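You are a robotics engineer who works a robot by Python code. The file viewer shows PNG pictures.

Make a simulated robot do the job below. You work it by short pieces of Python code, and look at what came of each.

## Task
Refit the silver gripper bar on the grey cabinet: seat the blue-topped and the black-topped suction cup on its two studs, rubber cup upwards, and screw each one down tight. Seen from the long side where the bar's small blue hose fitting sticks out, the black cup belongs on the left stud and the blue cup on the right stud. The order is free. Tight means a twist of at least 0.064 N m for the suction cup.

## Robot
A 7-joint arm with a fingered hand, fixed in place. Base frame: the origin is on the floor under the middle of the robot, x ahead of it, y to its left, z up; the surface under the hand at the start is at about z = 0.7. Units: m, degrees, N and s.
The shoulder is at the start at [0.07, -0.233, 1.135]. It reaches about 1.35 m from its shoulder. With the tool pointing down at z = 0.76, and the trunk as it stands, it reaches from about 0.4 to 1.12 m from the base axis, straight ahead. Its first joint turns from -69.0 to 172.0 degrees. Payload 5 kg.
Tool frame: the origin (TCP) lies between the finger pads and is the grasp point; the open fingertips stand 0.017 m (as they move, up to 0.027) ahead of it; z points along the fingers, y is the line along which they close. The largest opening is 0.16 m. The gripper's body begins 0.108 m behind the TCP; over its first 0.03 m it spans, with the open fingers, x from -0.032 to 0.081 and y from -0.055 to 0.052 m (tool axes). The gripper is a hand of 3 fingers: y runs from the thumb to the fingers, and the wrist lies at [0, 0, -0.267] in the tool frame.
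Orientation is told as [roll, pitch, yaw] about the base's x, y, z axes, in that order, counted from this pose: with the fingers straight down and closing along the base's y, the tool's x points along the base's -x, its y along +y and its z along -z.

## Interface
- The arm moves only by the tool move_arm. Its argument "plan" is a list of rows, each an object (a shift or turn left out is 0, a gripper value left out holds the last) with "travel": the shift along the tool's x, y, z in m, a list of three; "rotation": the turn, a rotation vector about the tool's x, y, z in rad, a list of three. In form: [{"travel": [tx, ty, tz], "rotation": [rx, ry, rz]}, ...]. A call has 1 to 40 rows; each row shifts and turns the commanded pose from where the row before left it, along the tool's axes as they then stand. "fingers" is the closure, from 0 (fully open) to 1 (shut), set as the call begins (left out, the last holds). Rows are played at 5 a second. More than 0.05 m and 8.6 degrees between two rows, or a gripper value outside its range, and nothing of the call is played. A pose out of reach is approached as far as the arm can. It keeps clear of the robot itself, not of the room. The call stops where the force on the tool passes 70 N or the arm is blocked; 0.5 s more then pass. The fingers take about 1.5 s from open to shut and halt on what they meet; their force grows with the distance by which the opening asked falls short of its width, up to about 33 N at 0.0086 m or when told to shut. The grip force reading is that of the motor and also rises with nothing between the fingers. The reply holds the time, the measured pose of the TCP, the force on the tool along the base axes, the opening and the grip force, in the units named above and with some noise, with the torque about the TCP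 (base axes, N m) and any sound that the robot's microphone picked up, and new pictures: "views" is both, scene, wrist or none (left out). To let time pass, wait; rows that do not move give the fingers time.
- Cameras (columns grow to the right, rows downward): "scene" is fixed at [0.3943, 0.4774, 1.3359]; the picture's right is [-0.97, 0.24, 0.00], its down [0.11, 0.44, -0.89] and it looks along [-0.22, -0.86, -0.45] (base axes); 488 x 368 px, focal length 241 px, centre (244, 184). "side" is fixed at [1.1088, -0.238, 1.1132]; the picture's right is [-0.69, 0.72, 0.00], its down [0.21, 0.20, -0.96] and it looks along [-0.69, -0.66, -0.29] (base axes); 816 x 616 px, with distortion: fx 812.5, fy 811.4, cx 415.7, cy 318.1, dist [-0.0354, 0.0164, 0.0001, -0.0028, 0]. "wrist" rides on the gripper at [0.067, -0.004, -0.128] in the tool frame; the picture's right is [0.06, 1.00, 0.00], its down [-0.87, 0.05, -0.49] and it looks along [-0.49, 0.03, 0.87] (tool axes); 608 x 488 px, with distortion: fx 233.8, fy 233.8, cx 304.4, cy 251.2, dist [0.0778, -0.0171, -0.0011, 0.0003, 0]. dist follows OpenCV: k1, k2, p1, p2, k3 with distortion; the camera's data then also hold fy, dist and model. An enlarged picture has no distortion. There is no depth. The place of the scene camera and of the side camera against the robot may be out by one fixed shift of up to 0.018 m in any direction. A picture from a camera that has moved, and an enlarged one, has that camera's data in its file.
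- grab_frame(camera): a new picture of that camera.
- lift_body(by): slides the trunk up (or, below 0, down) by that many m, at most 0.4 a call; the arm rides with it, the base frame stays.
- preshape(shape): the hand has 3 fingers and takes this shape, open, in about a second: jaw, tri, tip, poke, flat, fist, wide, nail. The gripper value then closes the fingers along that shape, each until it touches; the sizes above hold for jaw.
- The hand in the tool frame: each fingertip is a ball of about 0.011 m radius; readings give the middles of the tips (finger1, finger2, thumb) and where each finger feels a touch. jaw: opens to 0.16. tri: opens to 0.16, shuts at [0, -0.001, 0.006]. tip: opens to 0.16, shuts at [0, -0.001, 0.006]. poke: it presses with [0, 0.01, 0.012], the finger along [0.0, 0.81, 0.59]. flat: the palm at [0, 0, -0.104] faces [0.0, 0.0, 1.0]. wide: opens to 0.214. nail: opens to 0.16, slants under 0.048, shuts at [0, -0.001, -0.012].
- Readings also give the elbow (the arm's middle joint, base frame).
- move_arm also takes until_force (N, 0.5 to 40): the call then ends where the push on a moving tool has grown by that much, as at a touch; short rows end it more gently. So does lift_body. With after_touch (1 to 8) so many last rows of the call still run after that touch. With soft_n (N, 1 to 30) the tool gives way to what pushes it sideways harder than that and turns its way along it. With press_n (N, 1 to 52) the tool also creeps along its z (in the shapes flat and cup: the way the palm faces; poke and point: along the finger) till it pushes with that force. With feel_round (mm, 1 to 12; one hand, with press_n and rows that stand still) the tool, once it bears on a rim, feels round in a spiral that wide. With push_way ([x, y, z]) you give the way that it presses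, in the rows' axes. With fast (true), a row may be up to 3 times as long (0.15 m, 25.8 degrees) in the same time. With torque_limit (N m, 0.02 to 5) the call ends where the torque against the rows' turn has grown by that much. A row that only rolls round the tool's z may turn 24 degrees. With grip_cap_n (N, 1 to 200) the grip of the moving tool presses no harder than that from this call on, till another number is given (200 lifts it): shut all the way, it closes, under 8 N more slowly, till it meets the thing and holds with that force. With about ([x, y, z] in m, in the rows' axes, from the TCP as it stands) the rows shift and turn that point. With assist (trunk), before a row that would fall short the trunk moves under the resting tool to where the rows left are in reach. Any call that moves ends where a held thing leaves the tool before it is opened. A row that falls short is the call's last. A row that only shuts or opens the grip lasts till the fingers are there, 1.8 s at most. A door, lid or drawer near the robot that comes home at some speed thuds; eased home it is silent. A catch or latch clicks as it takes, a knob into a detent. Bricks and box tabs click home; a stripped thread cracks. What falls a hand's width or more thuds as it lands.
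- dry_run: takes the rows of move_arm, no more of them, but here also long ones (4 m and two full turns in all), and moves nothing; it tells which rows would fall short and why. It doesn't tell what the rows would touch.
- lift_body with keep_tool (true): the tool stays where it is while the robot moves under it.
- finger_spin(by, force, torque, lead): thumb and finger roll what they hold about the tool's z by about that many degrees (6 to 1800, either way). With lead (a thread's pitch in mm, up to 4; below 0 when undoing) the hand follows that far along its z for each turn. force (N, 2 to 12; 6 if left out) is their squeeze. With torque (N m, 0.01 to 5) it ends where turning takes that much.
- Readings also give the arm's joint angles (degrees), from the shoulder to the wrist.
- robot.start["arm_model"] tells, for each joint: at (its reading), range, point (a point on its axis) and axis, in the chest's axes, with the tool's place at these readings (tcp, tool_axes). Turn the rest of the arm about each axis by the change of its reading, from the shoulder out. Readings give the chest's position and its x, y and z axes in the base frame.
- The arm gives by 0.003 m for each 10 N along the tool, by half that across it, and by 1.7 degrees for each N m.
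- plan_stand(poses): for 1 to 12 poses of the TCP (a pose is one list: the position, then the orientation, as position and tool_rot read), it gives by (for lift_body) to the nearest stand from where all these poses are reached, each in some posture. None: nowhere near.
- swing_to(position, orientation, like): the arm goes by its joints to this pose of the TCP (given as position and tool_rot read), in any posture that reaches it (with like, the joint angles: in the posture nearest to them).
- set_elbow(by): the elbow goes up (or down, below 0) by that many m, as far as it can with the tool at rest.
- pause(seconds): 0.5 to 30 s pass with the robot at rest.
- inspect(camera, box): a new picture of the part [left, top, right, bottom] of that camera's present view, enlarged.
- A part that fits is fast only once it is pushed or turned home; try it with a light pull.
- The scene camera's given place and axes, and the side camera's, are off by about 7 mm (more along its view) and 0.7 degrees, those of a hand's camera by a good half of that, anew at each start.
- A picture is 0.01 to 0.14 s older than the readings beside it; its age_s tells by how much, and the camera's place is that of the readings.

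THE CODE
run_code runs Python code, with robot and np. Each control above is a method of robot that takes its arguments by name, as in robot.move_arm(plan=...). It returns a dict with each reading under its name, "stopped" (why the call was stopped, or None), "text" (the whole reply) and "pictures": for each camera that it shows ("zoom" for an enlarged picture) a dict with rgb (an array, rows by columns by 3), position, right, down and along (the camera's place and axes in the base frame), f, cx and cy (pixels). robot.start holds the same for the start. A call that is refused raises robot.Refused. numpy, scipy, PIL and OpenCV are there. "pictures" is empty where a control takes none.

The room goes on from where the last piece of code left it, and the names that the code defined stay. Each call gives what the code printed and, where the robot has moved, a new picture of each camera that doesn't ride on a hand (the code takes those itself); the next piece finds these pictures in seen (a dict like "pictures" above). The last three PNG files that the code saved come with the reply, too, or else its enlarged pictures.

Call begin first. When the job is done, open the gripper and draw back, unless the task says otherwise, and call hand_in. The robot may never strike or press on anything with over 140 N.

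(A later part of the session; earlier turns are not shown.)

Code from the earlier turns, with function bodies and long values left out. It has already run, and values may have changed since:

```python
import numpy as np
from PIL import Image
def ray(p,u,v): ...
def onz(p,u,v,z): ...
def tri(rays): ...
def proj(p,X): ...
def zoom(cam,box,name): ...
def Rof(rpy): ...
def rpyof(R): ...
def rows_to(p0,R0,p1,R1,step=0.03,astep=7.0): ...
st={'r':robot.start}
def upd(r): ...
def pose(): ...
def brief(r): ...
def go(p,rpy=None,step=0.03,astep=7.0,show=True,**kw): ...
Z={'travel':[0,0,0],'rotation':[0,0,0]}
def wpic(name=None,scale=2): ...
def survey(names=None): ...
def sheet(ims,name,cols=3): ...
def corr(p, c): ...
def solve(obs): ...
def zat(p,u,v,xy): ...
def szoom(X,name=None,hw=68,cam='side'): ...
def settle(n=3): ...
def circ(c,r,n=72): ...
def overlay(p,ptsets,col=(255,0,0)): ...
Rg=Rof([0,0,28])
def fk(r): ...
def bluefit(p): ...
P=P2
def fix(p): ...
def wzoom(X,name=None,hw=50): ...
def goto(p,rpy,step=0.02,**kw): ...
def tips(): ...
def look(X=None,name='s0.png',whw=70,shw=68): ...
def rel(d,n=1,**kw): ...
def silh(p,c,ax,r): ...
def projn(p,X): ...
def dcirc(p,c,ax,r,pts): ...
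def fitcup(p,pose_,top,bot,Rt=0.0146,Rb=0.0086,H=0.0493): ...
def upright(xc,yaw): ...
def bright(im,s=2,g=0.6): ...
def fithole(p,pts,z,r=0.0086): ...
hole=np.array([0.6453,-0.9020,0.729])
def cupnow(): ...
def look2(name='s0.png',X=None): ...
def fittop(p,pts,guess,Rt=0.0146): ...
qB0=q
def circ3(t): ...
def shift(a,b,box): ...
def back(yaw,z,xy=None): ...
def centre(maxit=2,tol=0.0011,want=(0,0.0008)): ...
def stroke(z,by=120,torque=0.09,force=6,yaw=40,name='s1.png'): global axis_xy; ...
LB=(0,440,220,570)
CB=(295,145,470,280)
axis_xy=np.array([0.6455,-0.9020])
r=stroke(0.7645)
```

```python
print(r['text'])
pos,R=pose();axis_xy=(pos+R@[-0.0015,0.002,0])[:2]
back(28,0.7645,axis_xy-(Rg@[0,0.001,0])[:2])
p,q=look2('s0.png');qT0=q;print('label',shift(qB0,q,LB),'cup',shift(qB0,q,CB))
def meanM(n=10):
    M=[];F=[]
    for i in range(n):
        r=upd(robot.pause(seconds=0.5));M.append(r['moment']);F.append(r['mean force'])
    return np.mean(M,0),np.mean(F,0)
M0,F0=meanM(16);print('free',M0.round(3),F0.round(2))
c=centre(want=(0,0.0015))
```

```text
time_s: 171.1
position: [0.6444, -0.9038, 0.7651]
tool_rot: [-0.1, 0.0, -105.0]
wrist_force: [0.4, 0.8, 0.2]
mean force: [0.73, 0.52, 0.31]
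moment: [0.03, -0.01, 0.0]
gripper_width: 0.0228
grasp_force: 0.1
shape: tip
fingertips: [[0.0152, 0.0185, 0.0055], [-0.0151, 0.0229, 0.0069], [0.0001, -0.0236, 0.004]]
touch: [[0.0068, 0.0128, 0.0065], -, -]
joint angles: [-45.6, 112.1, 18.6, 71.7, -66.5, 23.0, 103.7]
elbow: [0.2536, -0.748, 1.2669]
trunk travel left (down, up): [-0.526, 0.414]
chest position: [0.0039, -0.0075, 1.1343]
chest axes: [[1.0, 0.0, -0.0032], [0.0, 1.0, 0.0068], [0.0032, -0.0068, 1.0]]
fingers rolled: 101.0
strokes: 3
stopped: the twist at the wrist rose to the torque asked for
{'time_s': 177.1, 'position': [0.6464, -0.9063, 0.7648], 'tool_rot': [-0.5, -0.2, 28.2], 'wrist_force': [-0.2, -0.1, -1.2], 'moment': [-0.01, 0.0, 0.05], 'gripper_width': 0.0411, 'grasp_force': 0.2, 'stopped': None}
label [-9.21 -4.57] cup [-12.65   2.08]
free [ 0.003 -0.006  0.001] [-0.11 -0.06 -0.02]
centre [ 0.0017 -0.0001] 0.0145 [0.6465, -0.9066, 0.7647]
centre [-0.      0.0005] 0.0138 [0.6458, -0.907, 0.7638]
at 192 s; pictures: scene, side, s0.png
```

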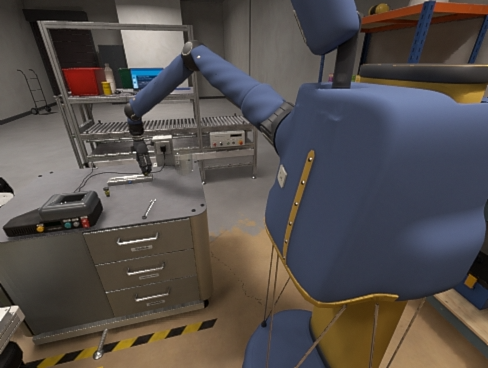

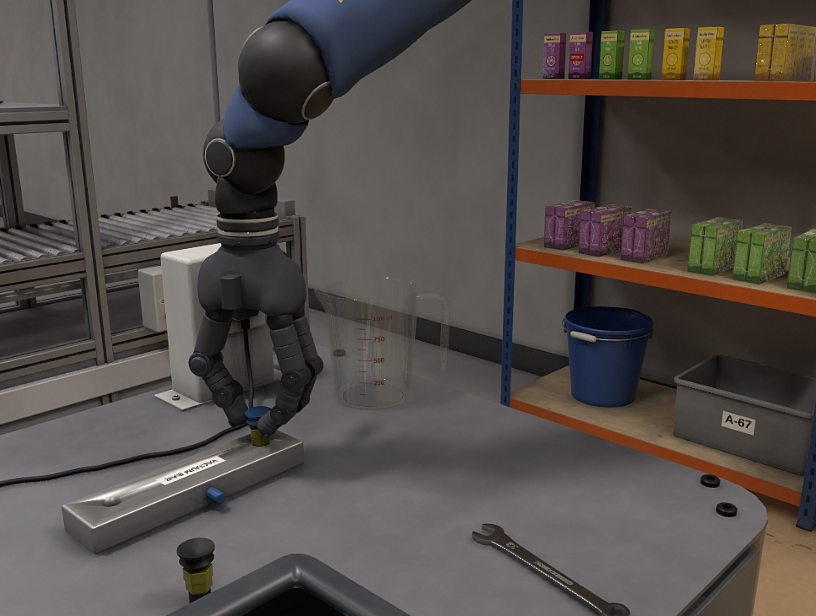

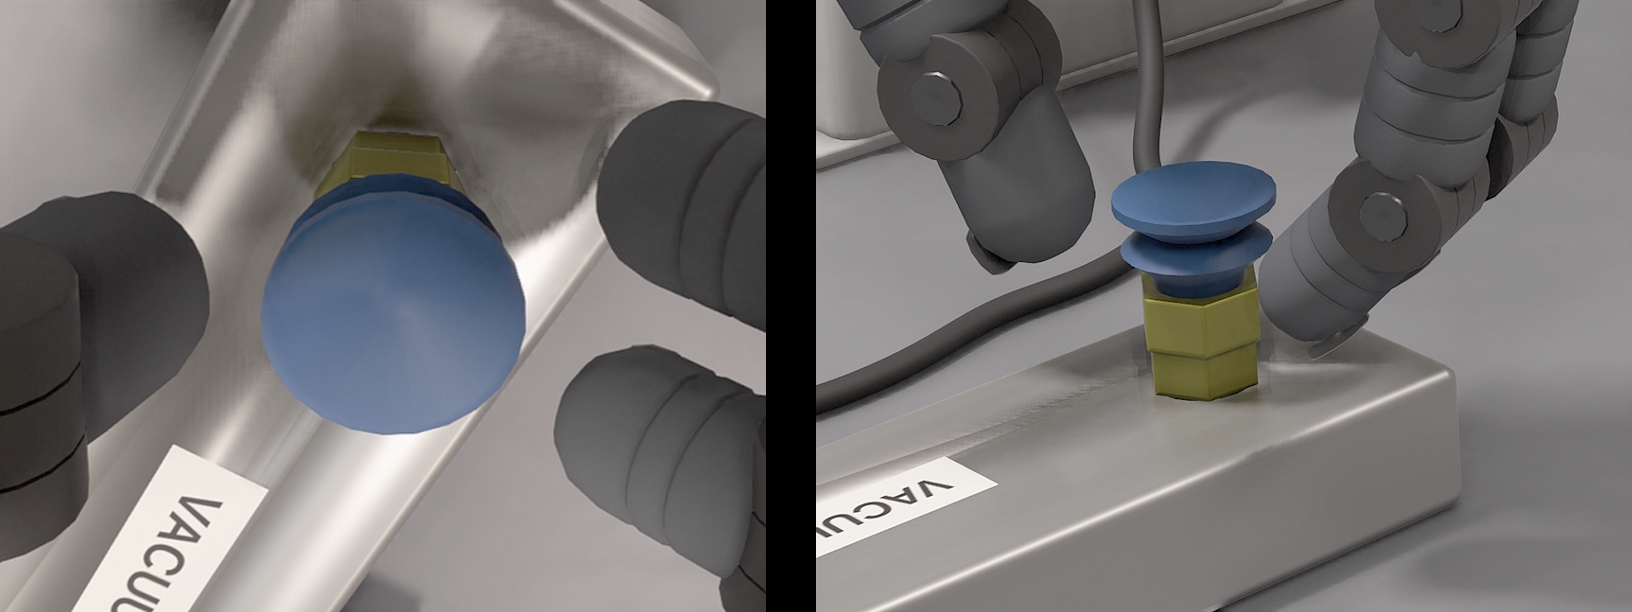

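```python
def twist_test(target=0.085,cap=9,nmax=12,stepdeg=1.5):
    r=upd(robot.move_arm(plan=[Z]*5,fingers=1.0,grip_cap_n=cap));print('grip',r['grasp_force'],r.get('touch'))
    out=[]
    for i in range(nmax+1):
        M,F=meanM(8);r=st['r']
        try: c,_=circ3(r['touch'])
        except Exception: c=np.zeros(2)
        pos,R=pose();d=R@[c[0],c[1],0.006]
        Mz=(M-M0-np.cross(d,F-F0))[2];out.append(Mz)
        print(i,'yaw',r['tool_rot'][2],'Mz',round(Mz,3),'raw',M.round(3),'F',F.round(1),'grip',r['grasp_force'],'c',c)
        if Mz>=target or i==nmax: break
        r=upd(robot.move_arm(plan=[{'travel':[0,0,0],'rotation':[0,0,np.radians(stepdeg/2)]}]*2))
        if 'sound' in r['text'] or 'heard' in r['text']: print(r['text'])
    return out
o=twist_test(nmax=8)
p,q=look2('s1.png');print('label',shift(qT0,q,LB))
```

```text
grip 9.2 [[0.0095, 0.0118, 0.0059], [-0.0088, 0.0107, 0.0075], [0.0006, -0.0139, 0.0055]]
0 yaw 28.2 Mz -0.0 raw [0.004 0.002 0.002] F [ 2.3 -1.5  0.1] grip 8.7 c [0.0016 0.001 ]
1 yaw 27.1 Mz 0.038 raw [0.019 0.004 0.039] F [-0.2 -0.6  0. ] grip 9.2 c [0.0007 0.0004]
2 yaw 25.4 Mz 0.084 raw [ 0.032 -0.011  0.08 ] F [0.8 1.9 0.1] grip 8.7 c [0.0012 0.0017]
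3 yaw 24.0 Mz 0.137 raw [-0.006  0.015  0.14 ] F [-1.3 -0.8 -0.1] grip 9.2 c [0.     0.0014]
label [ 4.75 -0.24]
at 211 s; pictures: scene, side, s1.png
```

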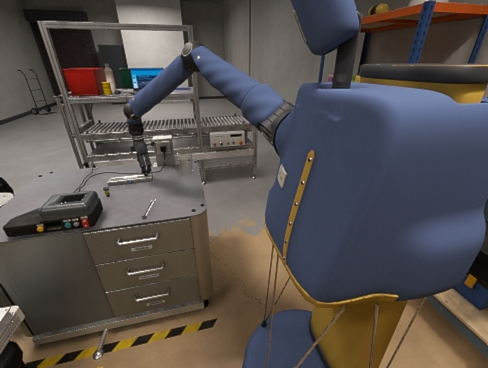

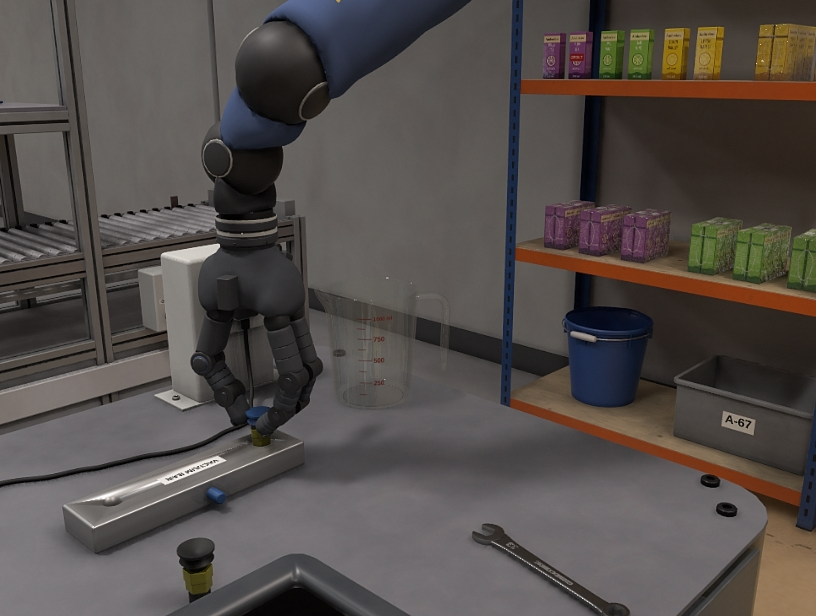

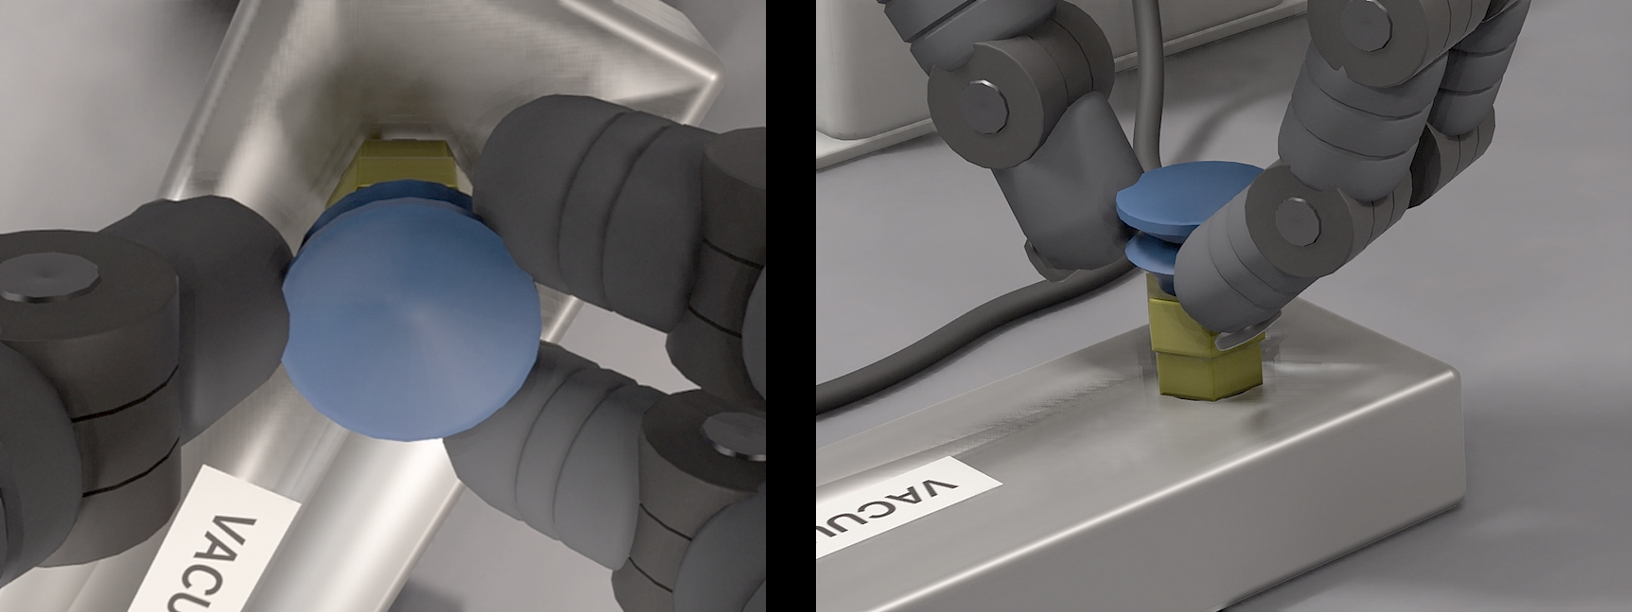

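```python
r=upd(robot.move_arm(plan=[Z]*3,fingers=1.0,grip_cap_n=3));brief(r)
r=upd(robot.move_arm(plan=[Z]*4,fingers=0.70));brief(r)
r=rel([0,0,0.06],5);brief(r)
qBlue=szoom(hole+[0.002,-0.003,0.02],hw=68)
print('label',shift(qB0,qBlue,LB))
gk=P['black']-Rg@np.array([0,0.002,0])
r=goto(np.array([gk[0],gk[1],0.825]),[0,0,28],step=0.02)
p=wzoom(P['black'],hw=50);v=survey(['black','hL','lab'])
pf=wpic('w1.png')
sheet([bright(p['rgb'],1.26),bright(qBlue['rgb'],1)],'s0.png',2)
```

```text
{'time_s': 212.0, 'position': [0.6455, -0.907, 0.7639], 'tool_rot': [-0.2, 0.2, 23.9], 'wrist_force': [-1.2, -1.9, -0.2], 'moment': [0.04, 0.04, 0.08], 'gripper_width': 0.0165, 'grasp_force': 3.3, 'stopped': None}
{'time_s': 213.7, 'position': [0.6453, -0.9094, 0.765], 'tool_rot': [-0.2, 0.2, 23.6], 'wrist_force': [0.4, 0.1, 0.3], 'moment': [0.01, -0.02, 0.05], 'gripper_width': 0.0489, 'grasp_force': 0.0, 'stopped': None}
{'time_s': 215.3, 'position': [0.6462, -0.9076, 0.8244], 'tool_rot': [-0.2, 0.2, 23.6], 'wrist_force': [0.2, 0.1, 0.4], 'moment': [-0.02, 0.02, -0.01], 'gripper_width': 0.0489, 'grasp_force': 0.0, 'stopped': None}
label [-4.77 -5.27]
{'time_s': 218.7, 'position': [0.8201, -0.7496, 0.8265], 'tool_rot': [-0.2, 0.0, 27.9], 'wrist_force': [-0.1, 0.6, 0.2], 'moment': [0.02, -0.02, 0.01], 'gripper_width': 0.0489, 'grasp_force': 0.1, 'stopped': None}
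at 219 s; pictures: scene, side, w1.png, s0.png
```

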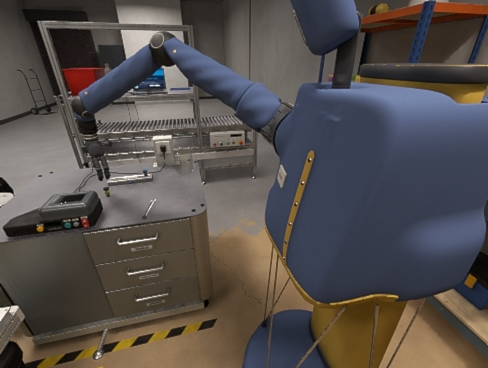

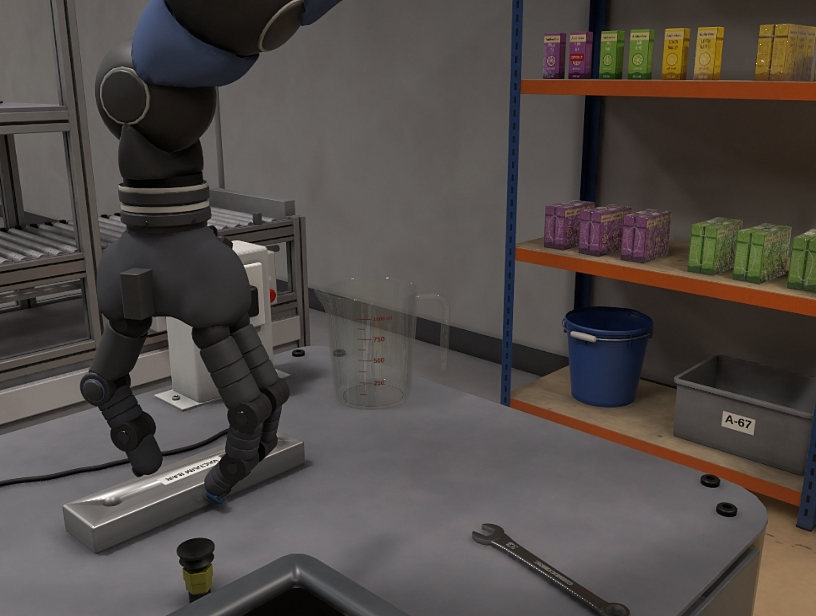

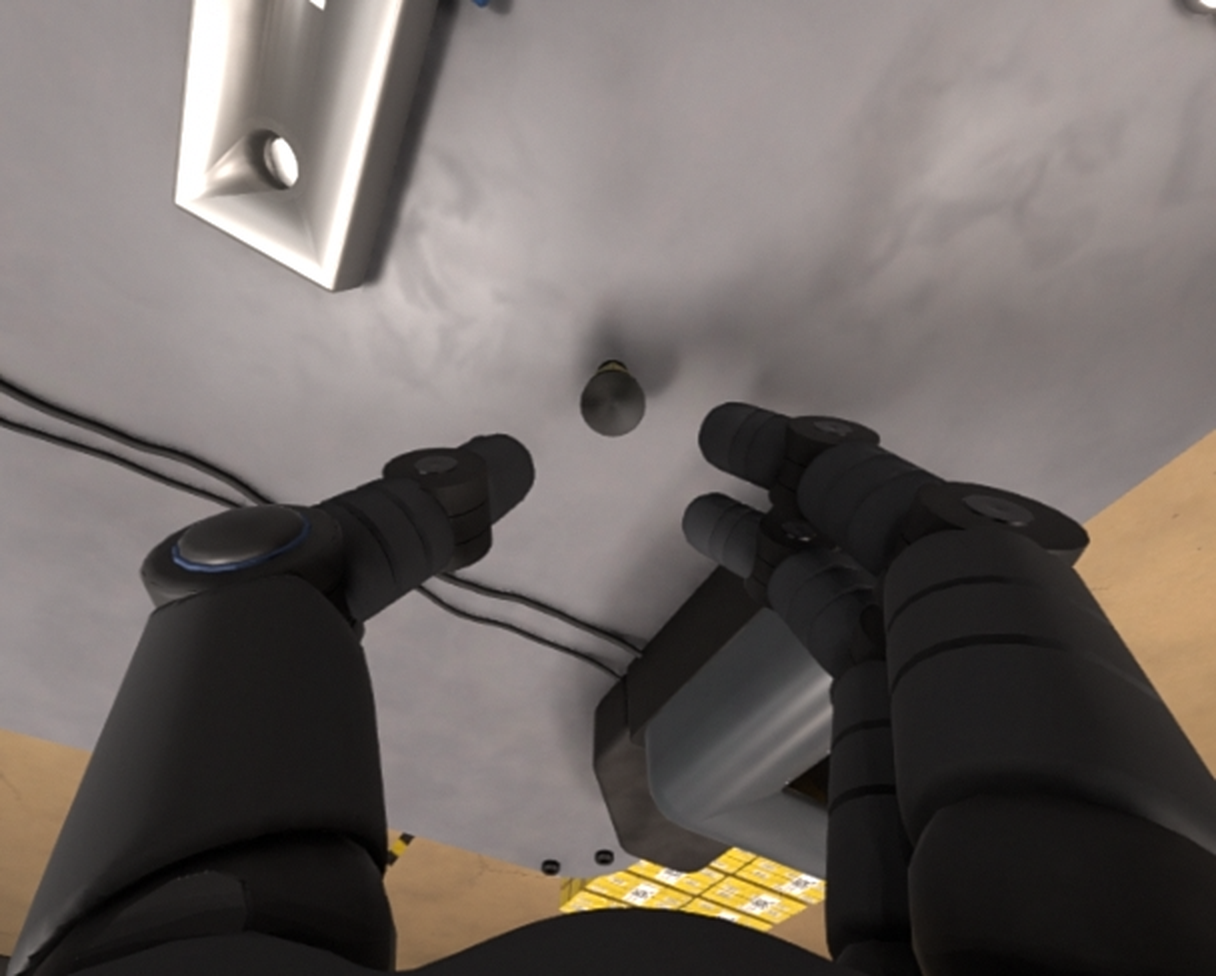

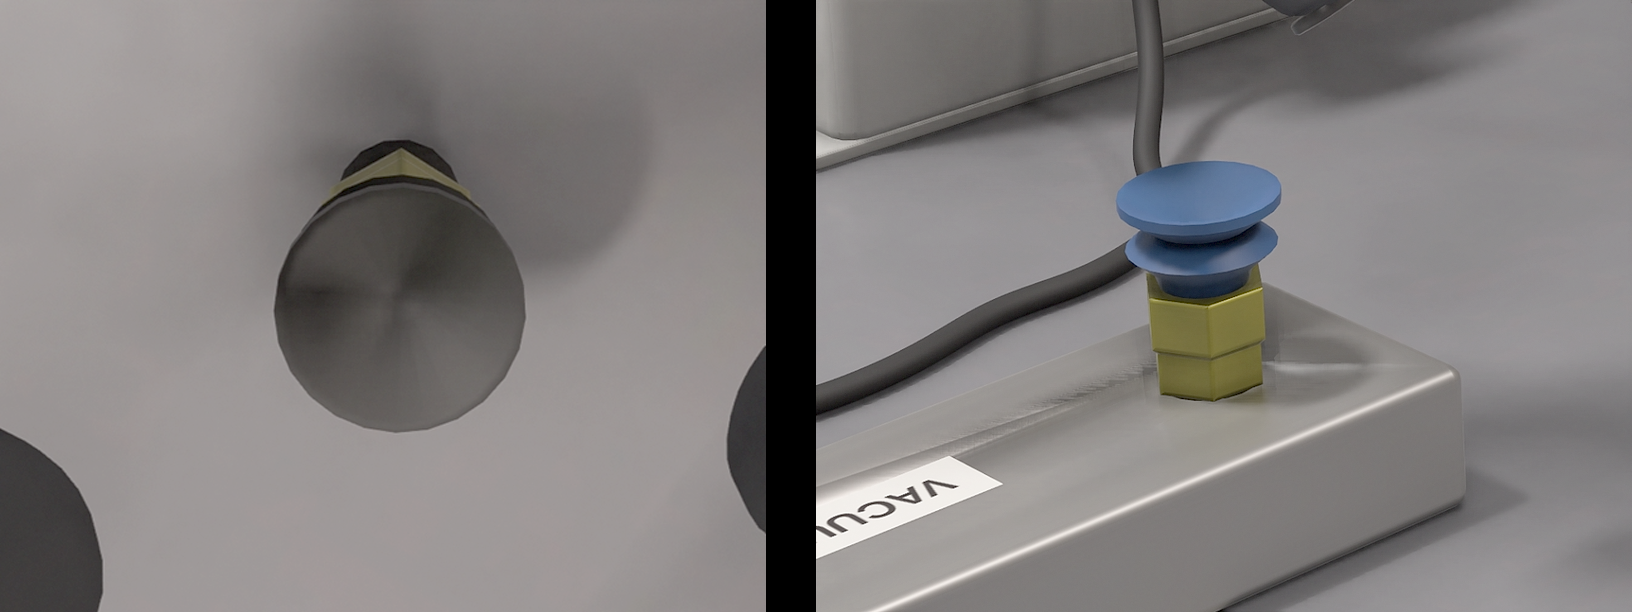

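```python
tp=np.array([(275,310),(290,368),(345,420),(398,432),(455,419),(510,368),(525,310),(505,245),(400,188),(297,242)])/1.26
ct=fittop(p,tp,P['black'])
print(onz(p,400/1.26,310/1.26,0.751))
f=fix(pf);print('machine',onz(f,360,284,0.701),onz(f,312,340,0.701),onz(f,382,303,0.76))
ck=onz(p,400/1.26,310/1.26,0.751)
gk=ck-Rg@np.array([0,0.002,0])
r=goto(np.array([gk[0],gk[1],0.775]),[0,0,28],step=0.01)
r=goto(np.array([gk[0],gk[1],0.745]),[0,0,28],step=0.006)
p,q=look(whw=100,shw=68)
```

```text
top [ 0.8215 -0.7483  0.7499] [-0.  -0.1  0.3  0.1 -0.2  0.1  0.1 -0.4  0.4 -0.2]
[ 0.82078134 -0.74878925  0.751     ]
machine [ 0.89279837 -0.61976217  0.701     ] [ 1.01860044 -0.61649407  0.701     ] [ 0.87110383 -0.62229977  0.76      ]
{'time_s': 221.3, 'position': [0.8218, -0.7515, 0.7751], 'tool_rot': [0.3, -0.3, 28.4], 'wrist_force': [-0.1, 0.5, 0.6], 'moment': [0.01, 0.03, 0.0], 'gripper_width': 0.0489, 'grasp_force': 0.1, 'stopped': None}
{'time_s': 223.4, 'position': [0.8228, -0.7509, 0.7435], 'tool_rot': [0.0, 0.0, 27.9], 'wrist_force': [0.5, -0.2, 0.2], 'moment': [0.02, -0.02, 0.0], 'gripper_width': 0.0489, 'grasp_force': 0.0, 'stopped': None}
at 223 s; pictures: scene, side, s0.png
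```

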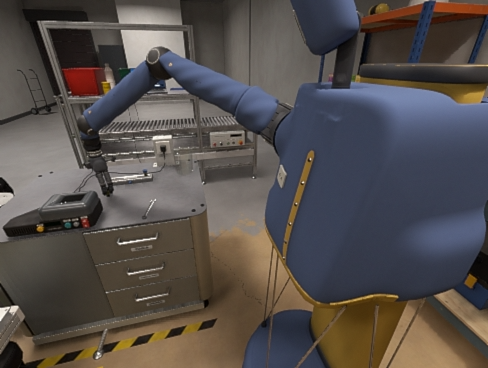

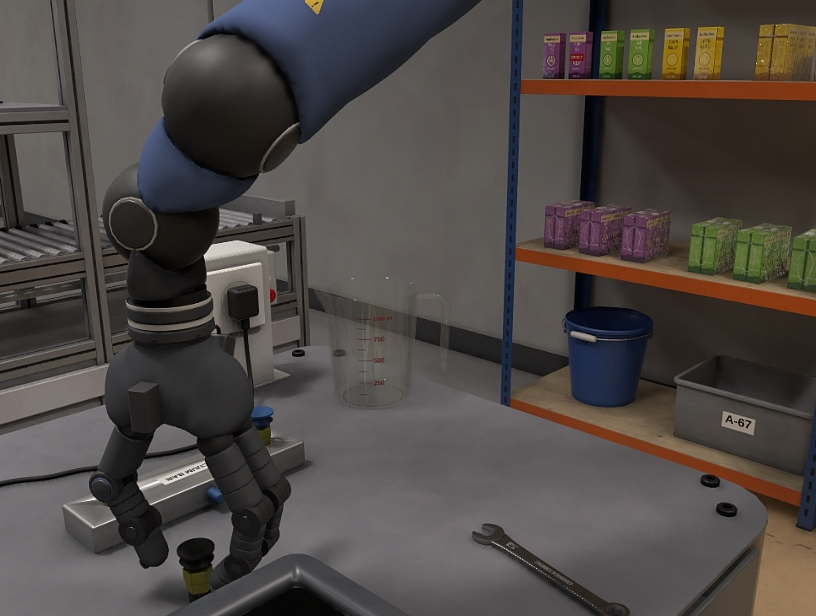

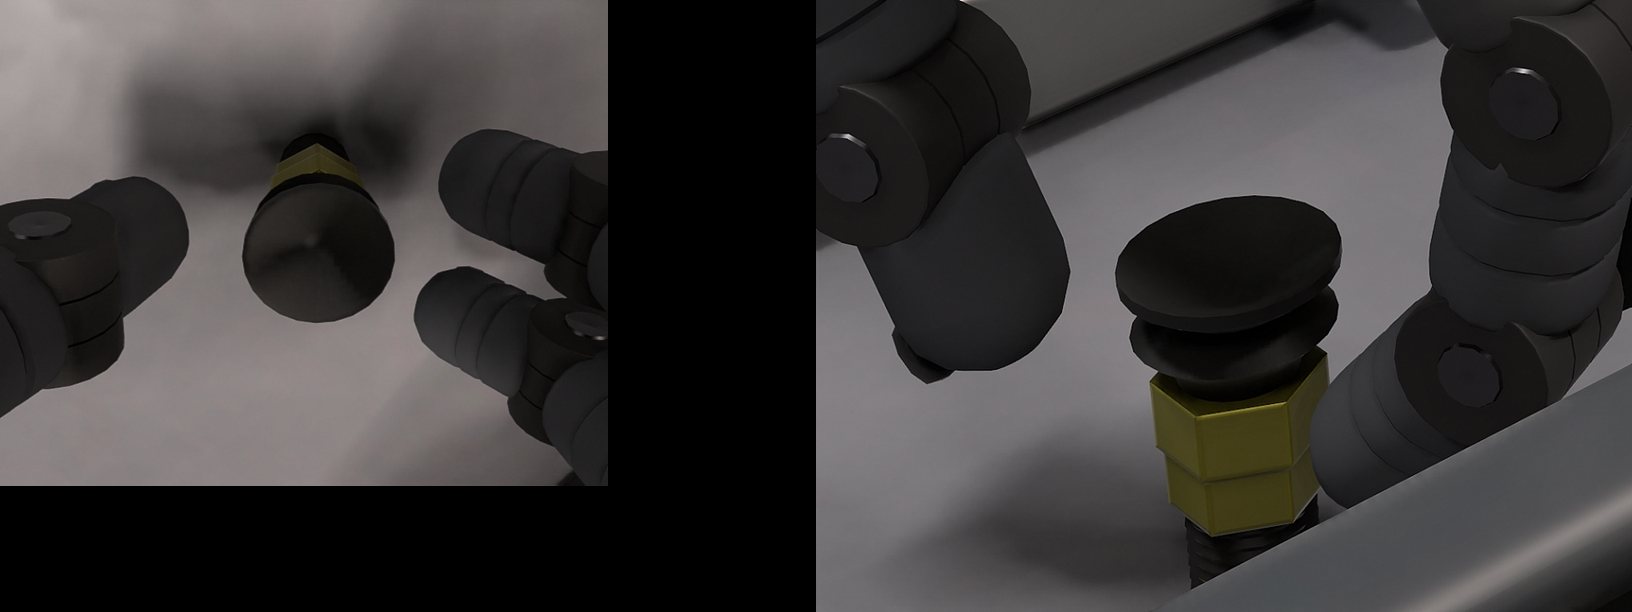

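```python
tp=np.array([(243,255),(256,294),(285,316),(318,322),(352,315),(384,291),(395,252),(380,213),(318,187),(260,212)])
ct=fittop(p,tp,P['black']);pos,R=pose();print(R.T@(ct-pos))
gk=ct-Rg@np.array([-0.0005,0.0028,0])
r=goto(np.array([gk[0],gk[1],0.7300]),[0,0,28],step=0.003)
p,q=look(whw=70,shw=68)
pos,R=pose();print(R.T@(ct-pos))
```

```text
top [ 0.8217 -0.7488  0.7494] [-0.3  0.3  0.3 -0.5 -0.5  0.8 -0.3  0.2 -0.2  0.2]
[-5.22490797e-05  2.34600260e-03 -5.85679920e-03]
{'time_s': 225.1, 'position': [0.8223, -0.7515, 0.7315], 'tool_rot': [0.0, 0.0, 28.0], 'wrist_force': [0.0, -0.3, 0.4], 'moment': [-0.02, 0.02, -0.01], 'gripper_width': 0.0489, 'grasp_force': 0.0, 'stopped': None}
[-0.0007795   0.00264094 -0.0178568 ]
at 225 s; pictures: scene, side, s0.png
```

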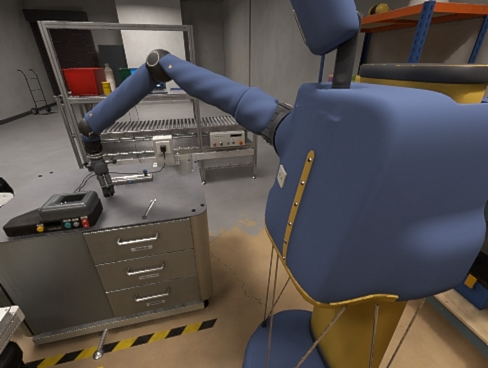

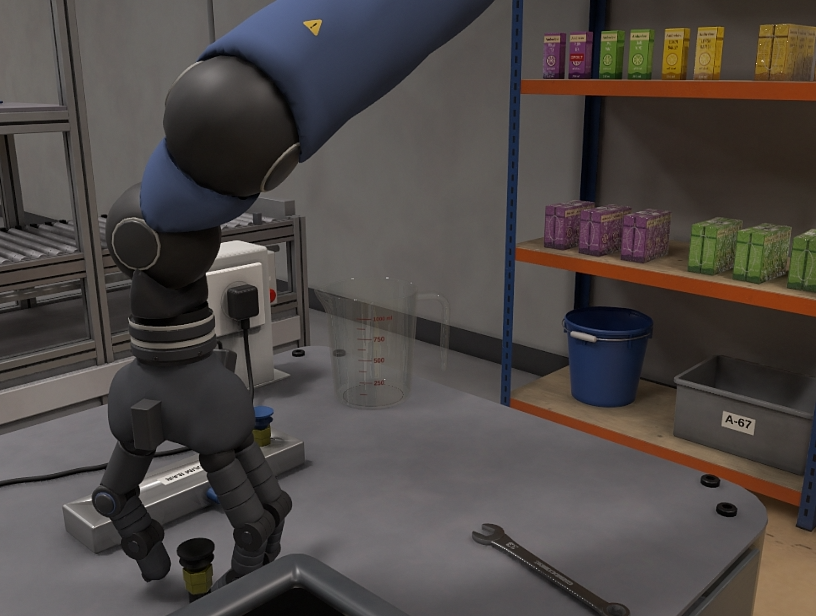

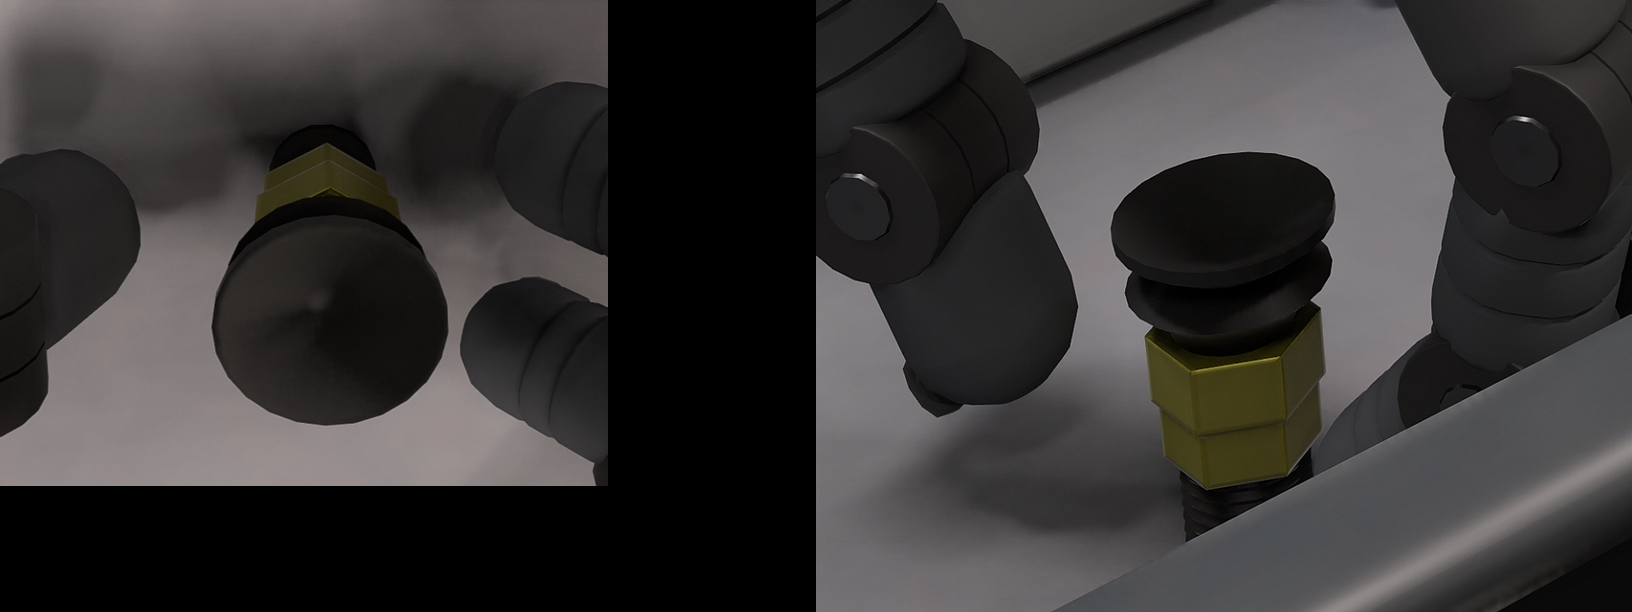

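```python
r=rel([0,0,-0.001]);brief(r)
r=upd(robot.move_arm(plan=[Z]*3,fingers=0.78,grip_cap_n=3.5));brief(r)
r=upd(robot.move_arm(plan=[Z]*10,fingers=1.0,grip_cap_n=3.5));brief(r);print(r['fingertips'],r.get('touch'))
p,q=look(whw=70,shw=68)
```

```text
{'time_s': 225.8, 'position': [0.8223, -0.7512, 0.7302], 'tool_rot': [0.0, 0.0, 28.0], 'wrist_force': [0.0, -0.7, -0.2], 'moment': [-0.01, 0.02, 0.03], 'gripper_width': 0.0489, 'grasp_force': 0.1, 'stopped': None}
{'time_s': 227.2, 'position': [0.8222, -0.7513, 0.7302], 'tool_rot': [0.0, 0.0, 28.0], 'wrist_force': [0.3, 0.1, -0.5], 'moment': [-0.01, -0.03, 0.03], 'gripper_width': 0.0363, 'grasp_force': 0.1, 'stopped': None}
{'time_s': 230.2, 'position': [0.8222, -0.7513, 0.7302], 'tool_rot': [0.0, 0.0, 28.0], 'wrist_force': [-0.2, 0.0, 0.7], 'moment': [0.0, 0.0, -0.02], 'gripper_width': 0.0116, 'grasp_force': 2.7, 'stopped': None}
[[0.0152, 0.0164, 0.0062], [-0.0151, 0.0137, 0.0062], [-0.0003, -0.0184, 0.005]] [[0.0097, 0.0077, 0.0056], [-0.0074, 0.009, 0.0061], [0.0009, -0.0081, 0.005]]
at 230 s; pictures: scene, side, s0.png
```

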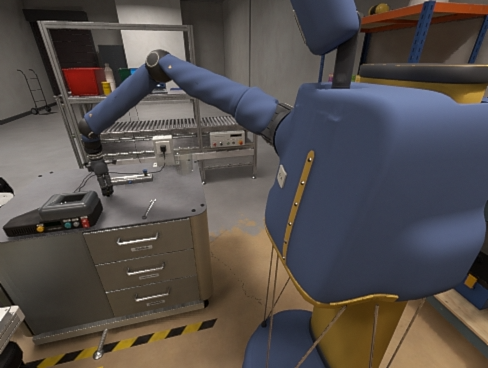

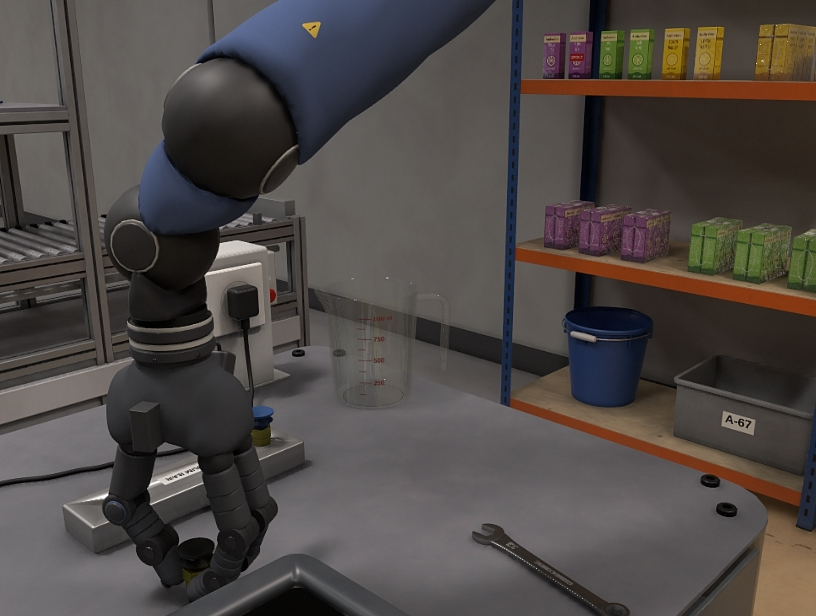

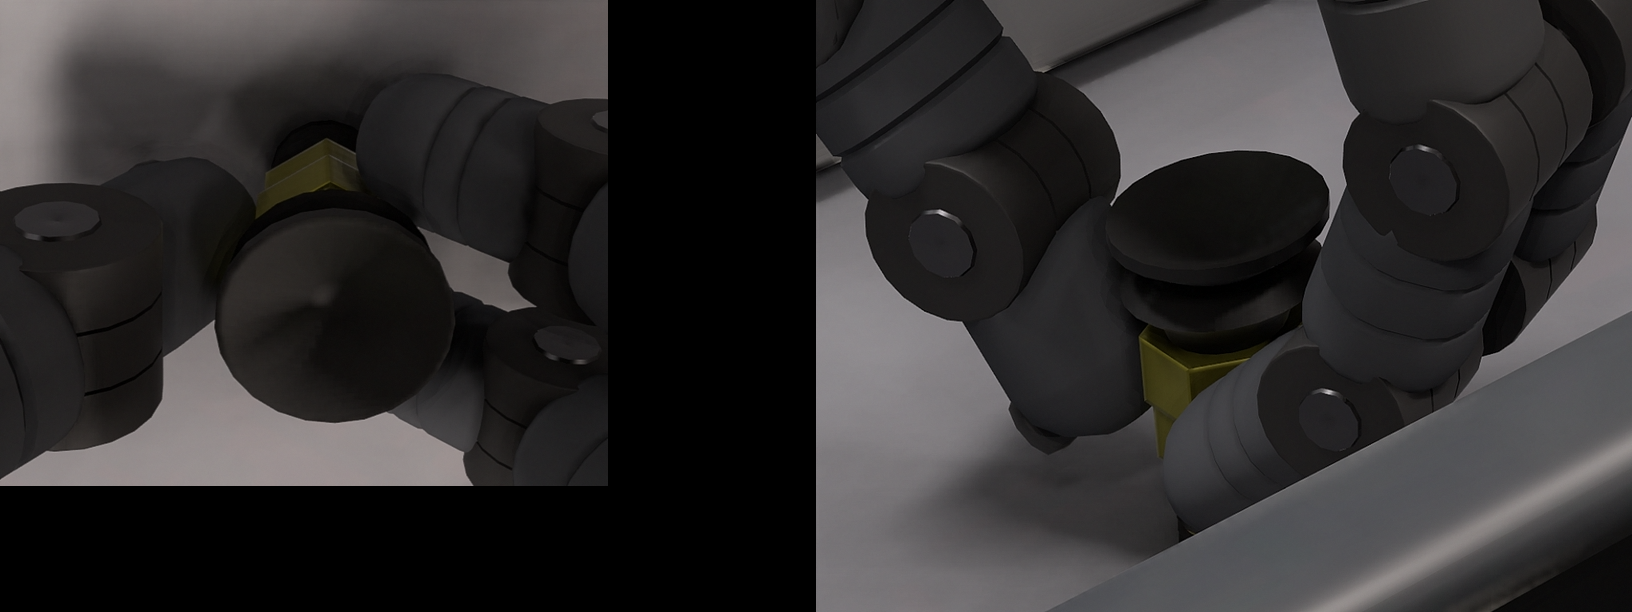

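```python
r=upd(robot.move_arm(plan=[Z]*3,fingers=1.0,grip_cap_n=4.5));brief(r)
r=rel([0,0,0.008],4);brief(r);print(r['fingertips'],r.get('touch'))
p,q=look(whw=70,shw=68)
if r['stopped'] is None and r['grasp_force']>2 and r.get('touch'):
    r=rel([0,0,0.05],8);brief(r);print(r['fingertips'],r.get('touch'))
    r=upd(robot.pause(seconds=1))
    pH=wzoom(pose()[0],hw=70);poseH=pose()
    Image.fromarray(bright(pH['rgb'],2,0.5)).save('z0.png')
```

```text
{'time_s': 230.9, 'position': [0.8222, -0.7513, 0.7302], 'tool_rot': [0.0, 0.0, 28.0], 'wrist_force': [-1.1, -0.5, 0.2], 'moment': [0.02, 0.01, -0.02], 'gripper_width': 0.0117, 'grasp_force': 3.3, 'stopped': None}
{'time_s': 232.2, 'position': [0.8218, -0.7518, 0.7374], 'tool_rot': [0.0, 0.0, 28.0], 'wrist_force': [-0.3, 0.5, -0.4], 'moment': [-0.02, -0.06, 0.01], 'gripper_width': 0.0117, 'grasp_force': 3.1, 'stopped': None}
[[0.0152, 0.0164, 0.0062], [-0.0151, 0.0137, 0.0062], [-0.0003, -0.0184, 0.005]] [[0.0107, 0.0083, 0.0061], [-0.0061, 0.0085, 0.0062], [0.0007, -0.0075, 0.0042]]
{'time_s': 234.4, 'position': [0.8217, -0.7505, 0.7871], 'tool_rot': [0.0, 0.0, 28.0], 'wrist_force': [0.2, -0.3, -0.4], 'moment': [-0.02, -0.01, -0.03], 'gripper_width': 0.0117, 'grasp_force': 3.2, 'stopped': None}
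[[0.0152, 0.0164, 0.0062], [-0.0151, 0.0137, 0.0062], [-0.0003, -0.0184, 0.005]] [[0.0099, 0.0075, 0.0059], [-0.007, 0.0091, 0.0065], [0.0008, -0.0076, 0.0049]]
at 235 s; pictures: scene, side, s0.png, z0.png
```

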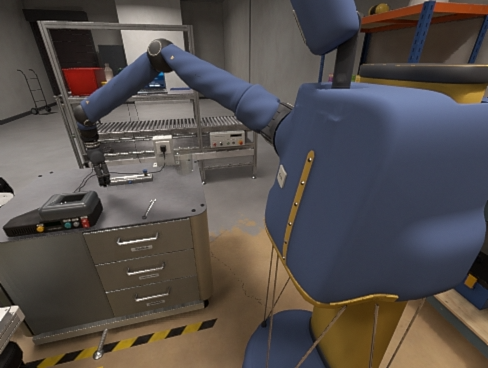

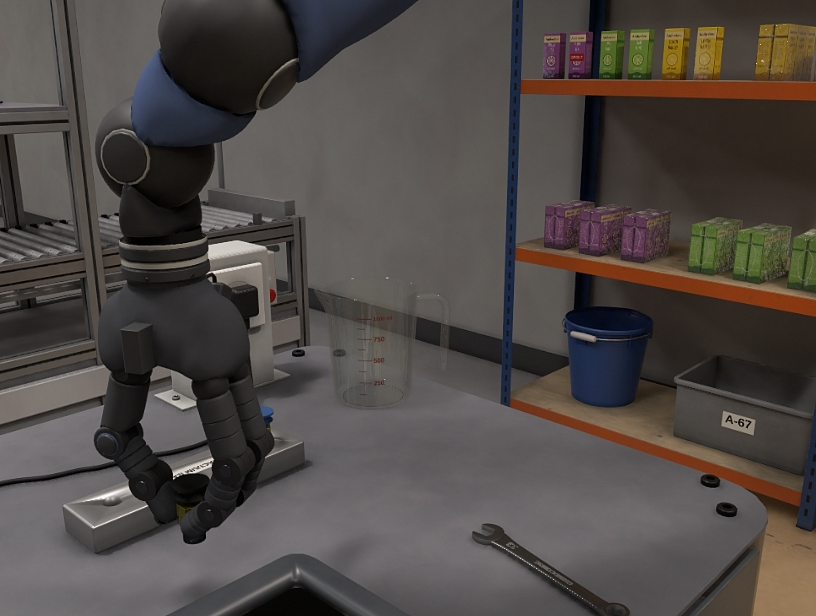

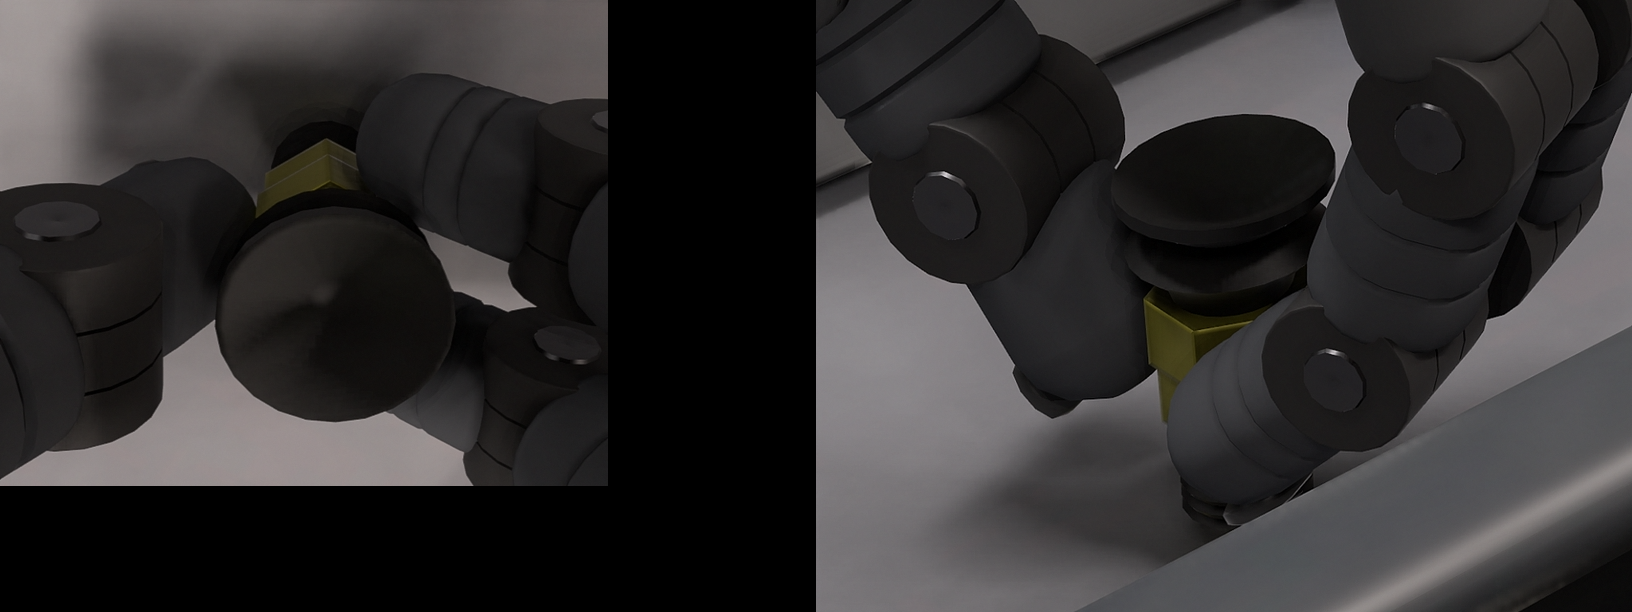

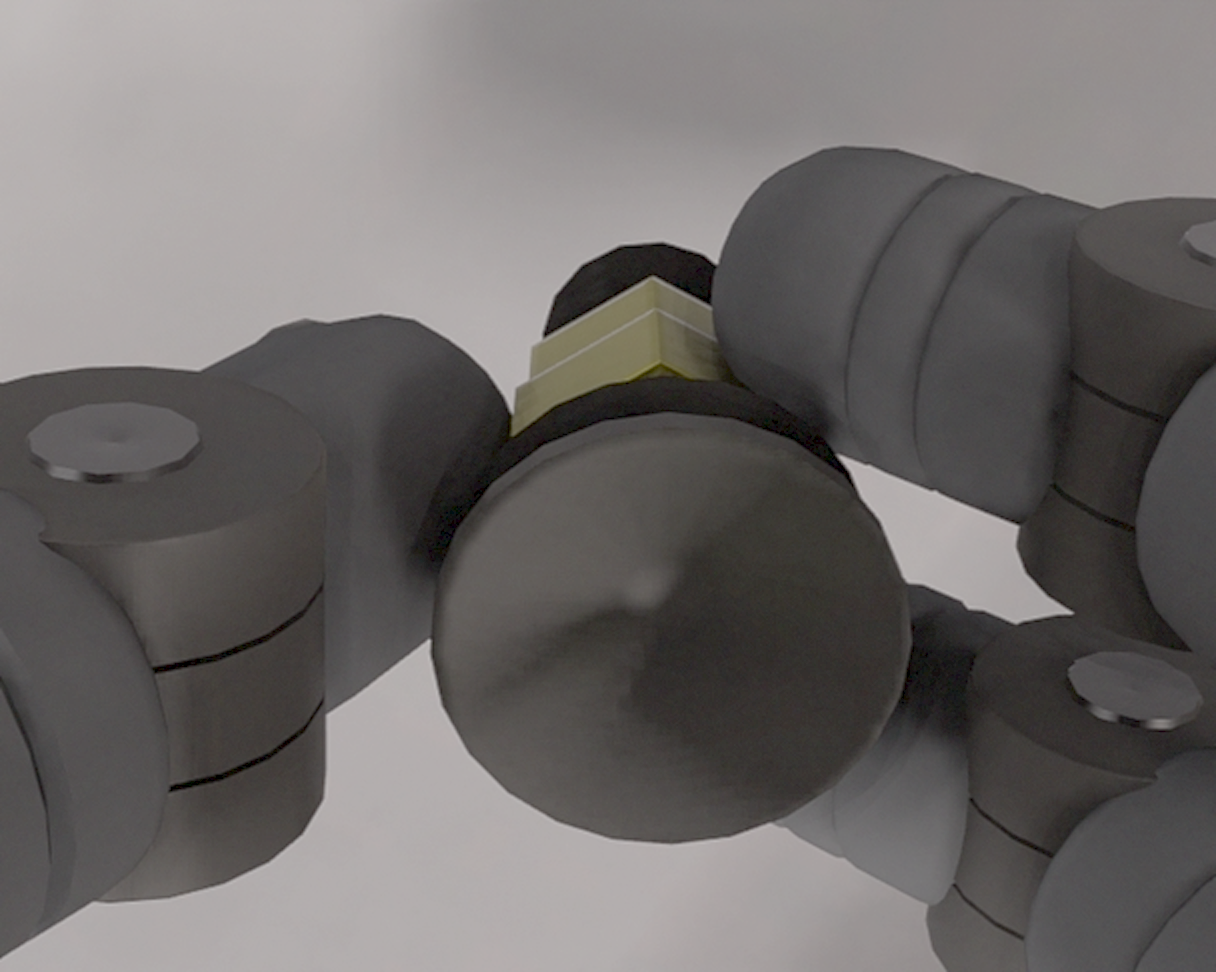

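```python
top=np.array([(432,640),(444,705),(520,800),(668,843),(790,812),(885,722),(911,625),(862,505),(668,424)])/2
bot=np.array([(544,335),(555,297),(583,266),(622,246),(663,243),(698,255)])/2
xc=fitcup(pH,poseH,top,bot)
hole=np.array([0.8150,-0.9015,0.729])
p0,R0=pose()
rows=rows_to(p0,R0,np.array([0.816,-0.904,0.79]),Rof([0,0,28]))+rows_to(np.array([0.816,-0.904,0.79]),Rof([0,0,28]),np.array([0.816,-0.904,0.746]),Rof([0,0,28]))
rows+=rows_to(np.array([0.816,-0.904,0.746]),Rof([0,0,28]),np.array([0.816,-0.904,0.765]),Rof([0,0,-110]))
print(robot.dry_run(plan=rows)['text'])
print(robot.plan_stand(poses=[[0.816,-0.904,0.746,0,0,28],[0.816,-0.904,0.765,0,0,-100]])['text'])
```

```text
bottom in tool [-0.0005  0.0028  0.0283] lean deg [0.65 0.52] res [-0.8 -0.3  0.7  0.6 -0.1 -0.5  0.  -0.4  0.6 -0.2  0.1 -0.3  0.3  0.5
 -0.3]
would fall short: row 8 (row 8: joint 1 at its end (1 is at the shoulder); short by 0.004 m and 0.0 degrees; another posture of the arm reaches the last pose; with assist the robot looks for a place from which the rows are in reach)
fingertips at the last pose, as now bent (base frame): [[0.836, -0.897, 0.761], [0.824, -0.924, 0.761], [0.798, -0.899, 0.762]]
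by: 0.0
at 235 s; pictures: scene, side
```

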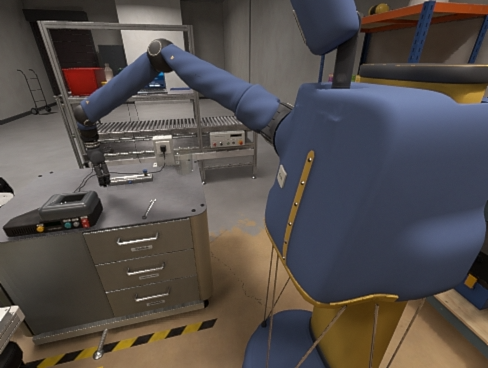

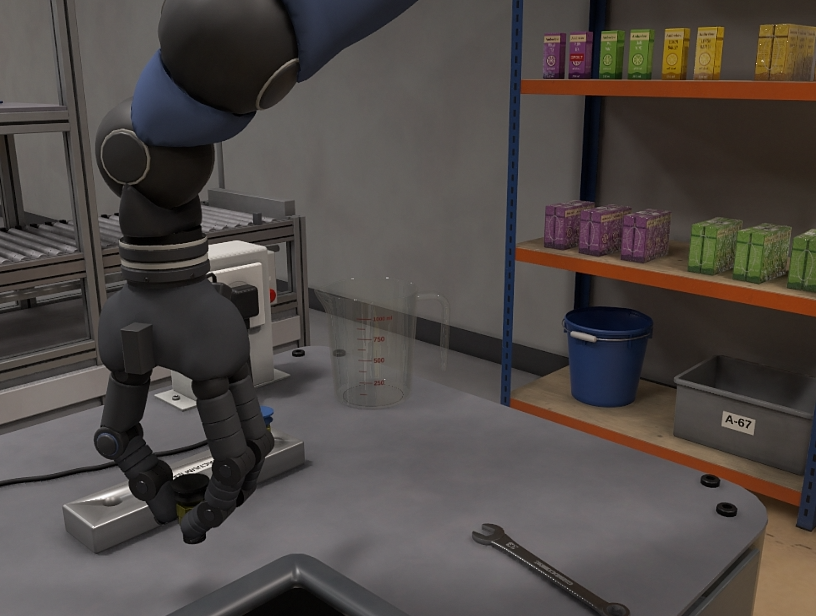

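```python
print(st['r']['joint angles'])
r=upd(robot.lift_body(by=-0.10,keep_tool=True));print(r['text'])
r=upd(robot.pause(seconds=0.5))
p0,R0=pose()
rows=rows_to(p0,R0,np.array([0.816,-0.904,0.79]),Rof([0,0,28]))+rows_to(np.array([0.816,-0.904,0.79]),Rof([0,0,28]),np.array([0.816,-0.904,0.740]),Rof([0,0,28]))
rows+=rows_to(np.array([0.816,-0.904,0.740]),Rof([0,0,28]),np.array([0.816,-0.904,0.765]),Rof([0,0,-110]))
print(robot.dry_run(plan=rows)['text'])
```

```text
[-54.1, 138.1, 6.3, 70.8, -39.7, 41.2, 0.6]
time_s: 237.6
position: [0.8219, -0.751, 0.7882]
tool_rot: [0.0, -0.1, 28.0]
wrist_force: [0.4, 0.3, -0.2]
moment: [0.04, 0.02, 0.02]
gripper_width: 0.0117
grasp_force: 3.5
shape: tip
fingertips: [[0.0152, 0.0164, 0.0062], [-0.0151, 0.0137, 0.0062], [-0.0003, -0.0184, 0.005]]
touch: [[0.0093, 0.0074, 0.0056], [-0.0073, 0.009, 0.0056], [0.0, -0.0076, 0.0046]]
joint angles: [-46.8, 140.5, 3.6, 70.5, -44.7, 46.5, -2.5]
elbow: [0.4134, -0.5906, 1.3043]
trunk travel left (down, up): [-0.426, 0.514]
chest position: [0.0042, -0.0053, 1.034]
chest axes: [[1.0, 0.0, -0.0044], [0.0, 1.0, 0.0056], [0.0044, -0.0056, 1.0]]
every row is in reach
fingertips at the last pose, as now bent (base frame): [[0.837, -0.896, 0.76], [0.825, -0.923, 0.76], [0.799, -0.898, 0.761]]
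at 238 s; pictures: scene, side
```

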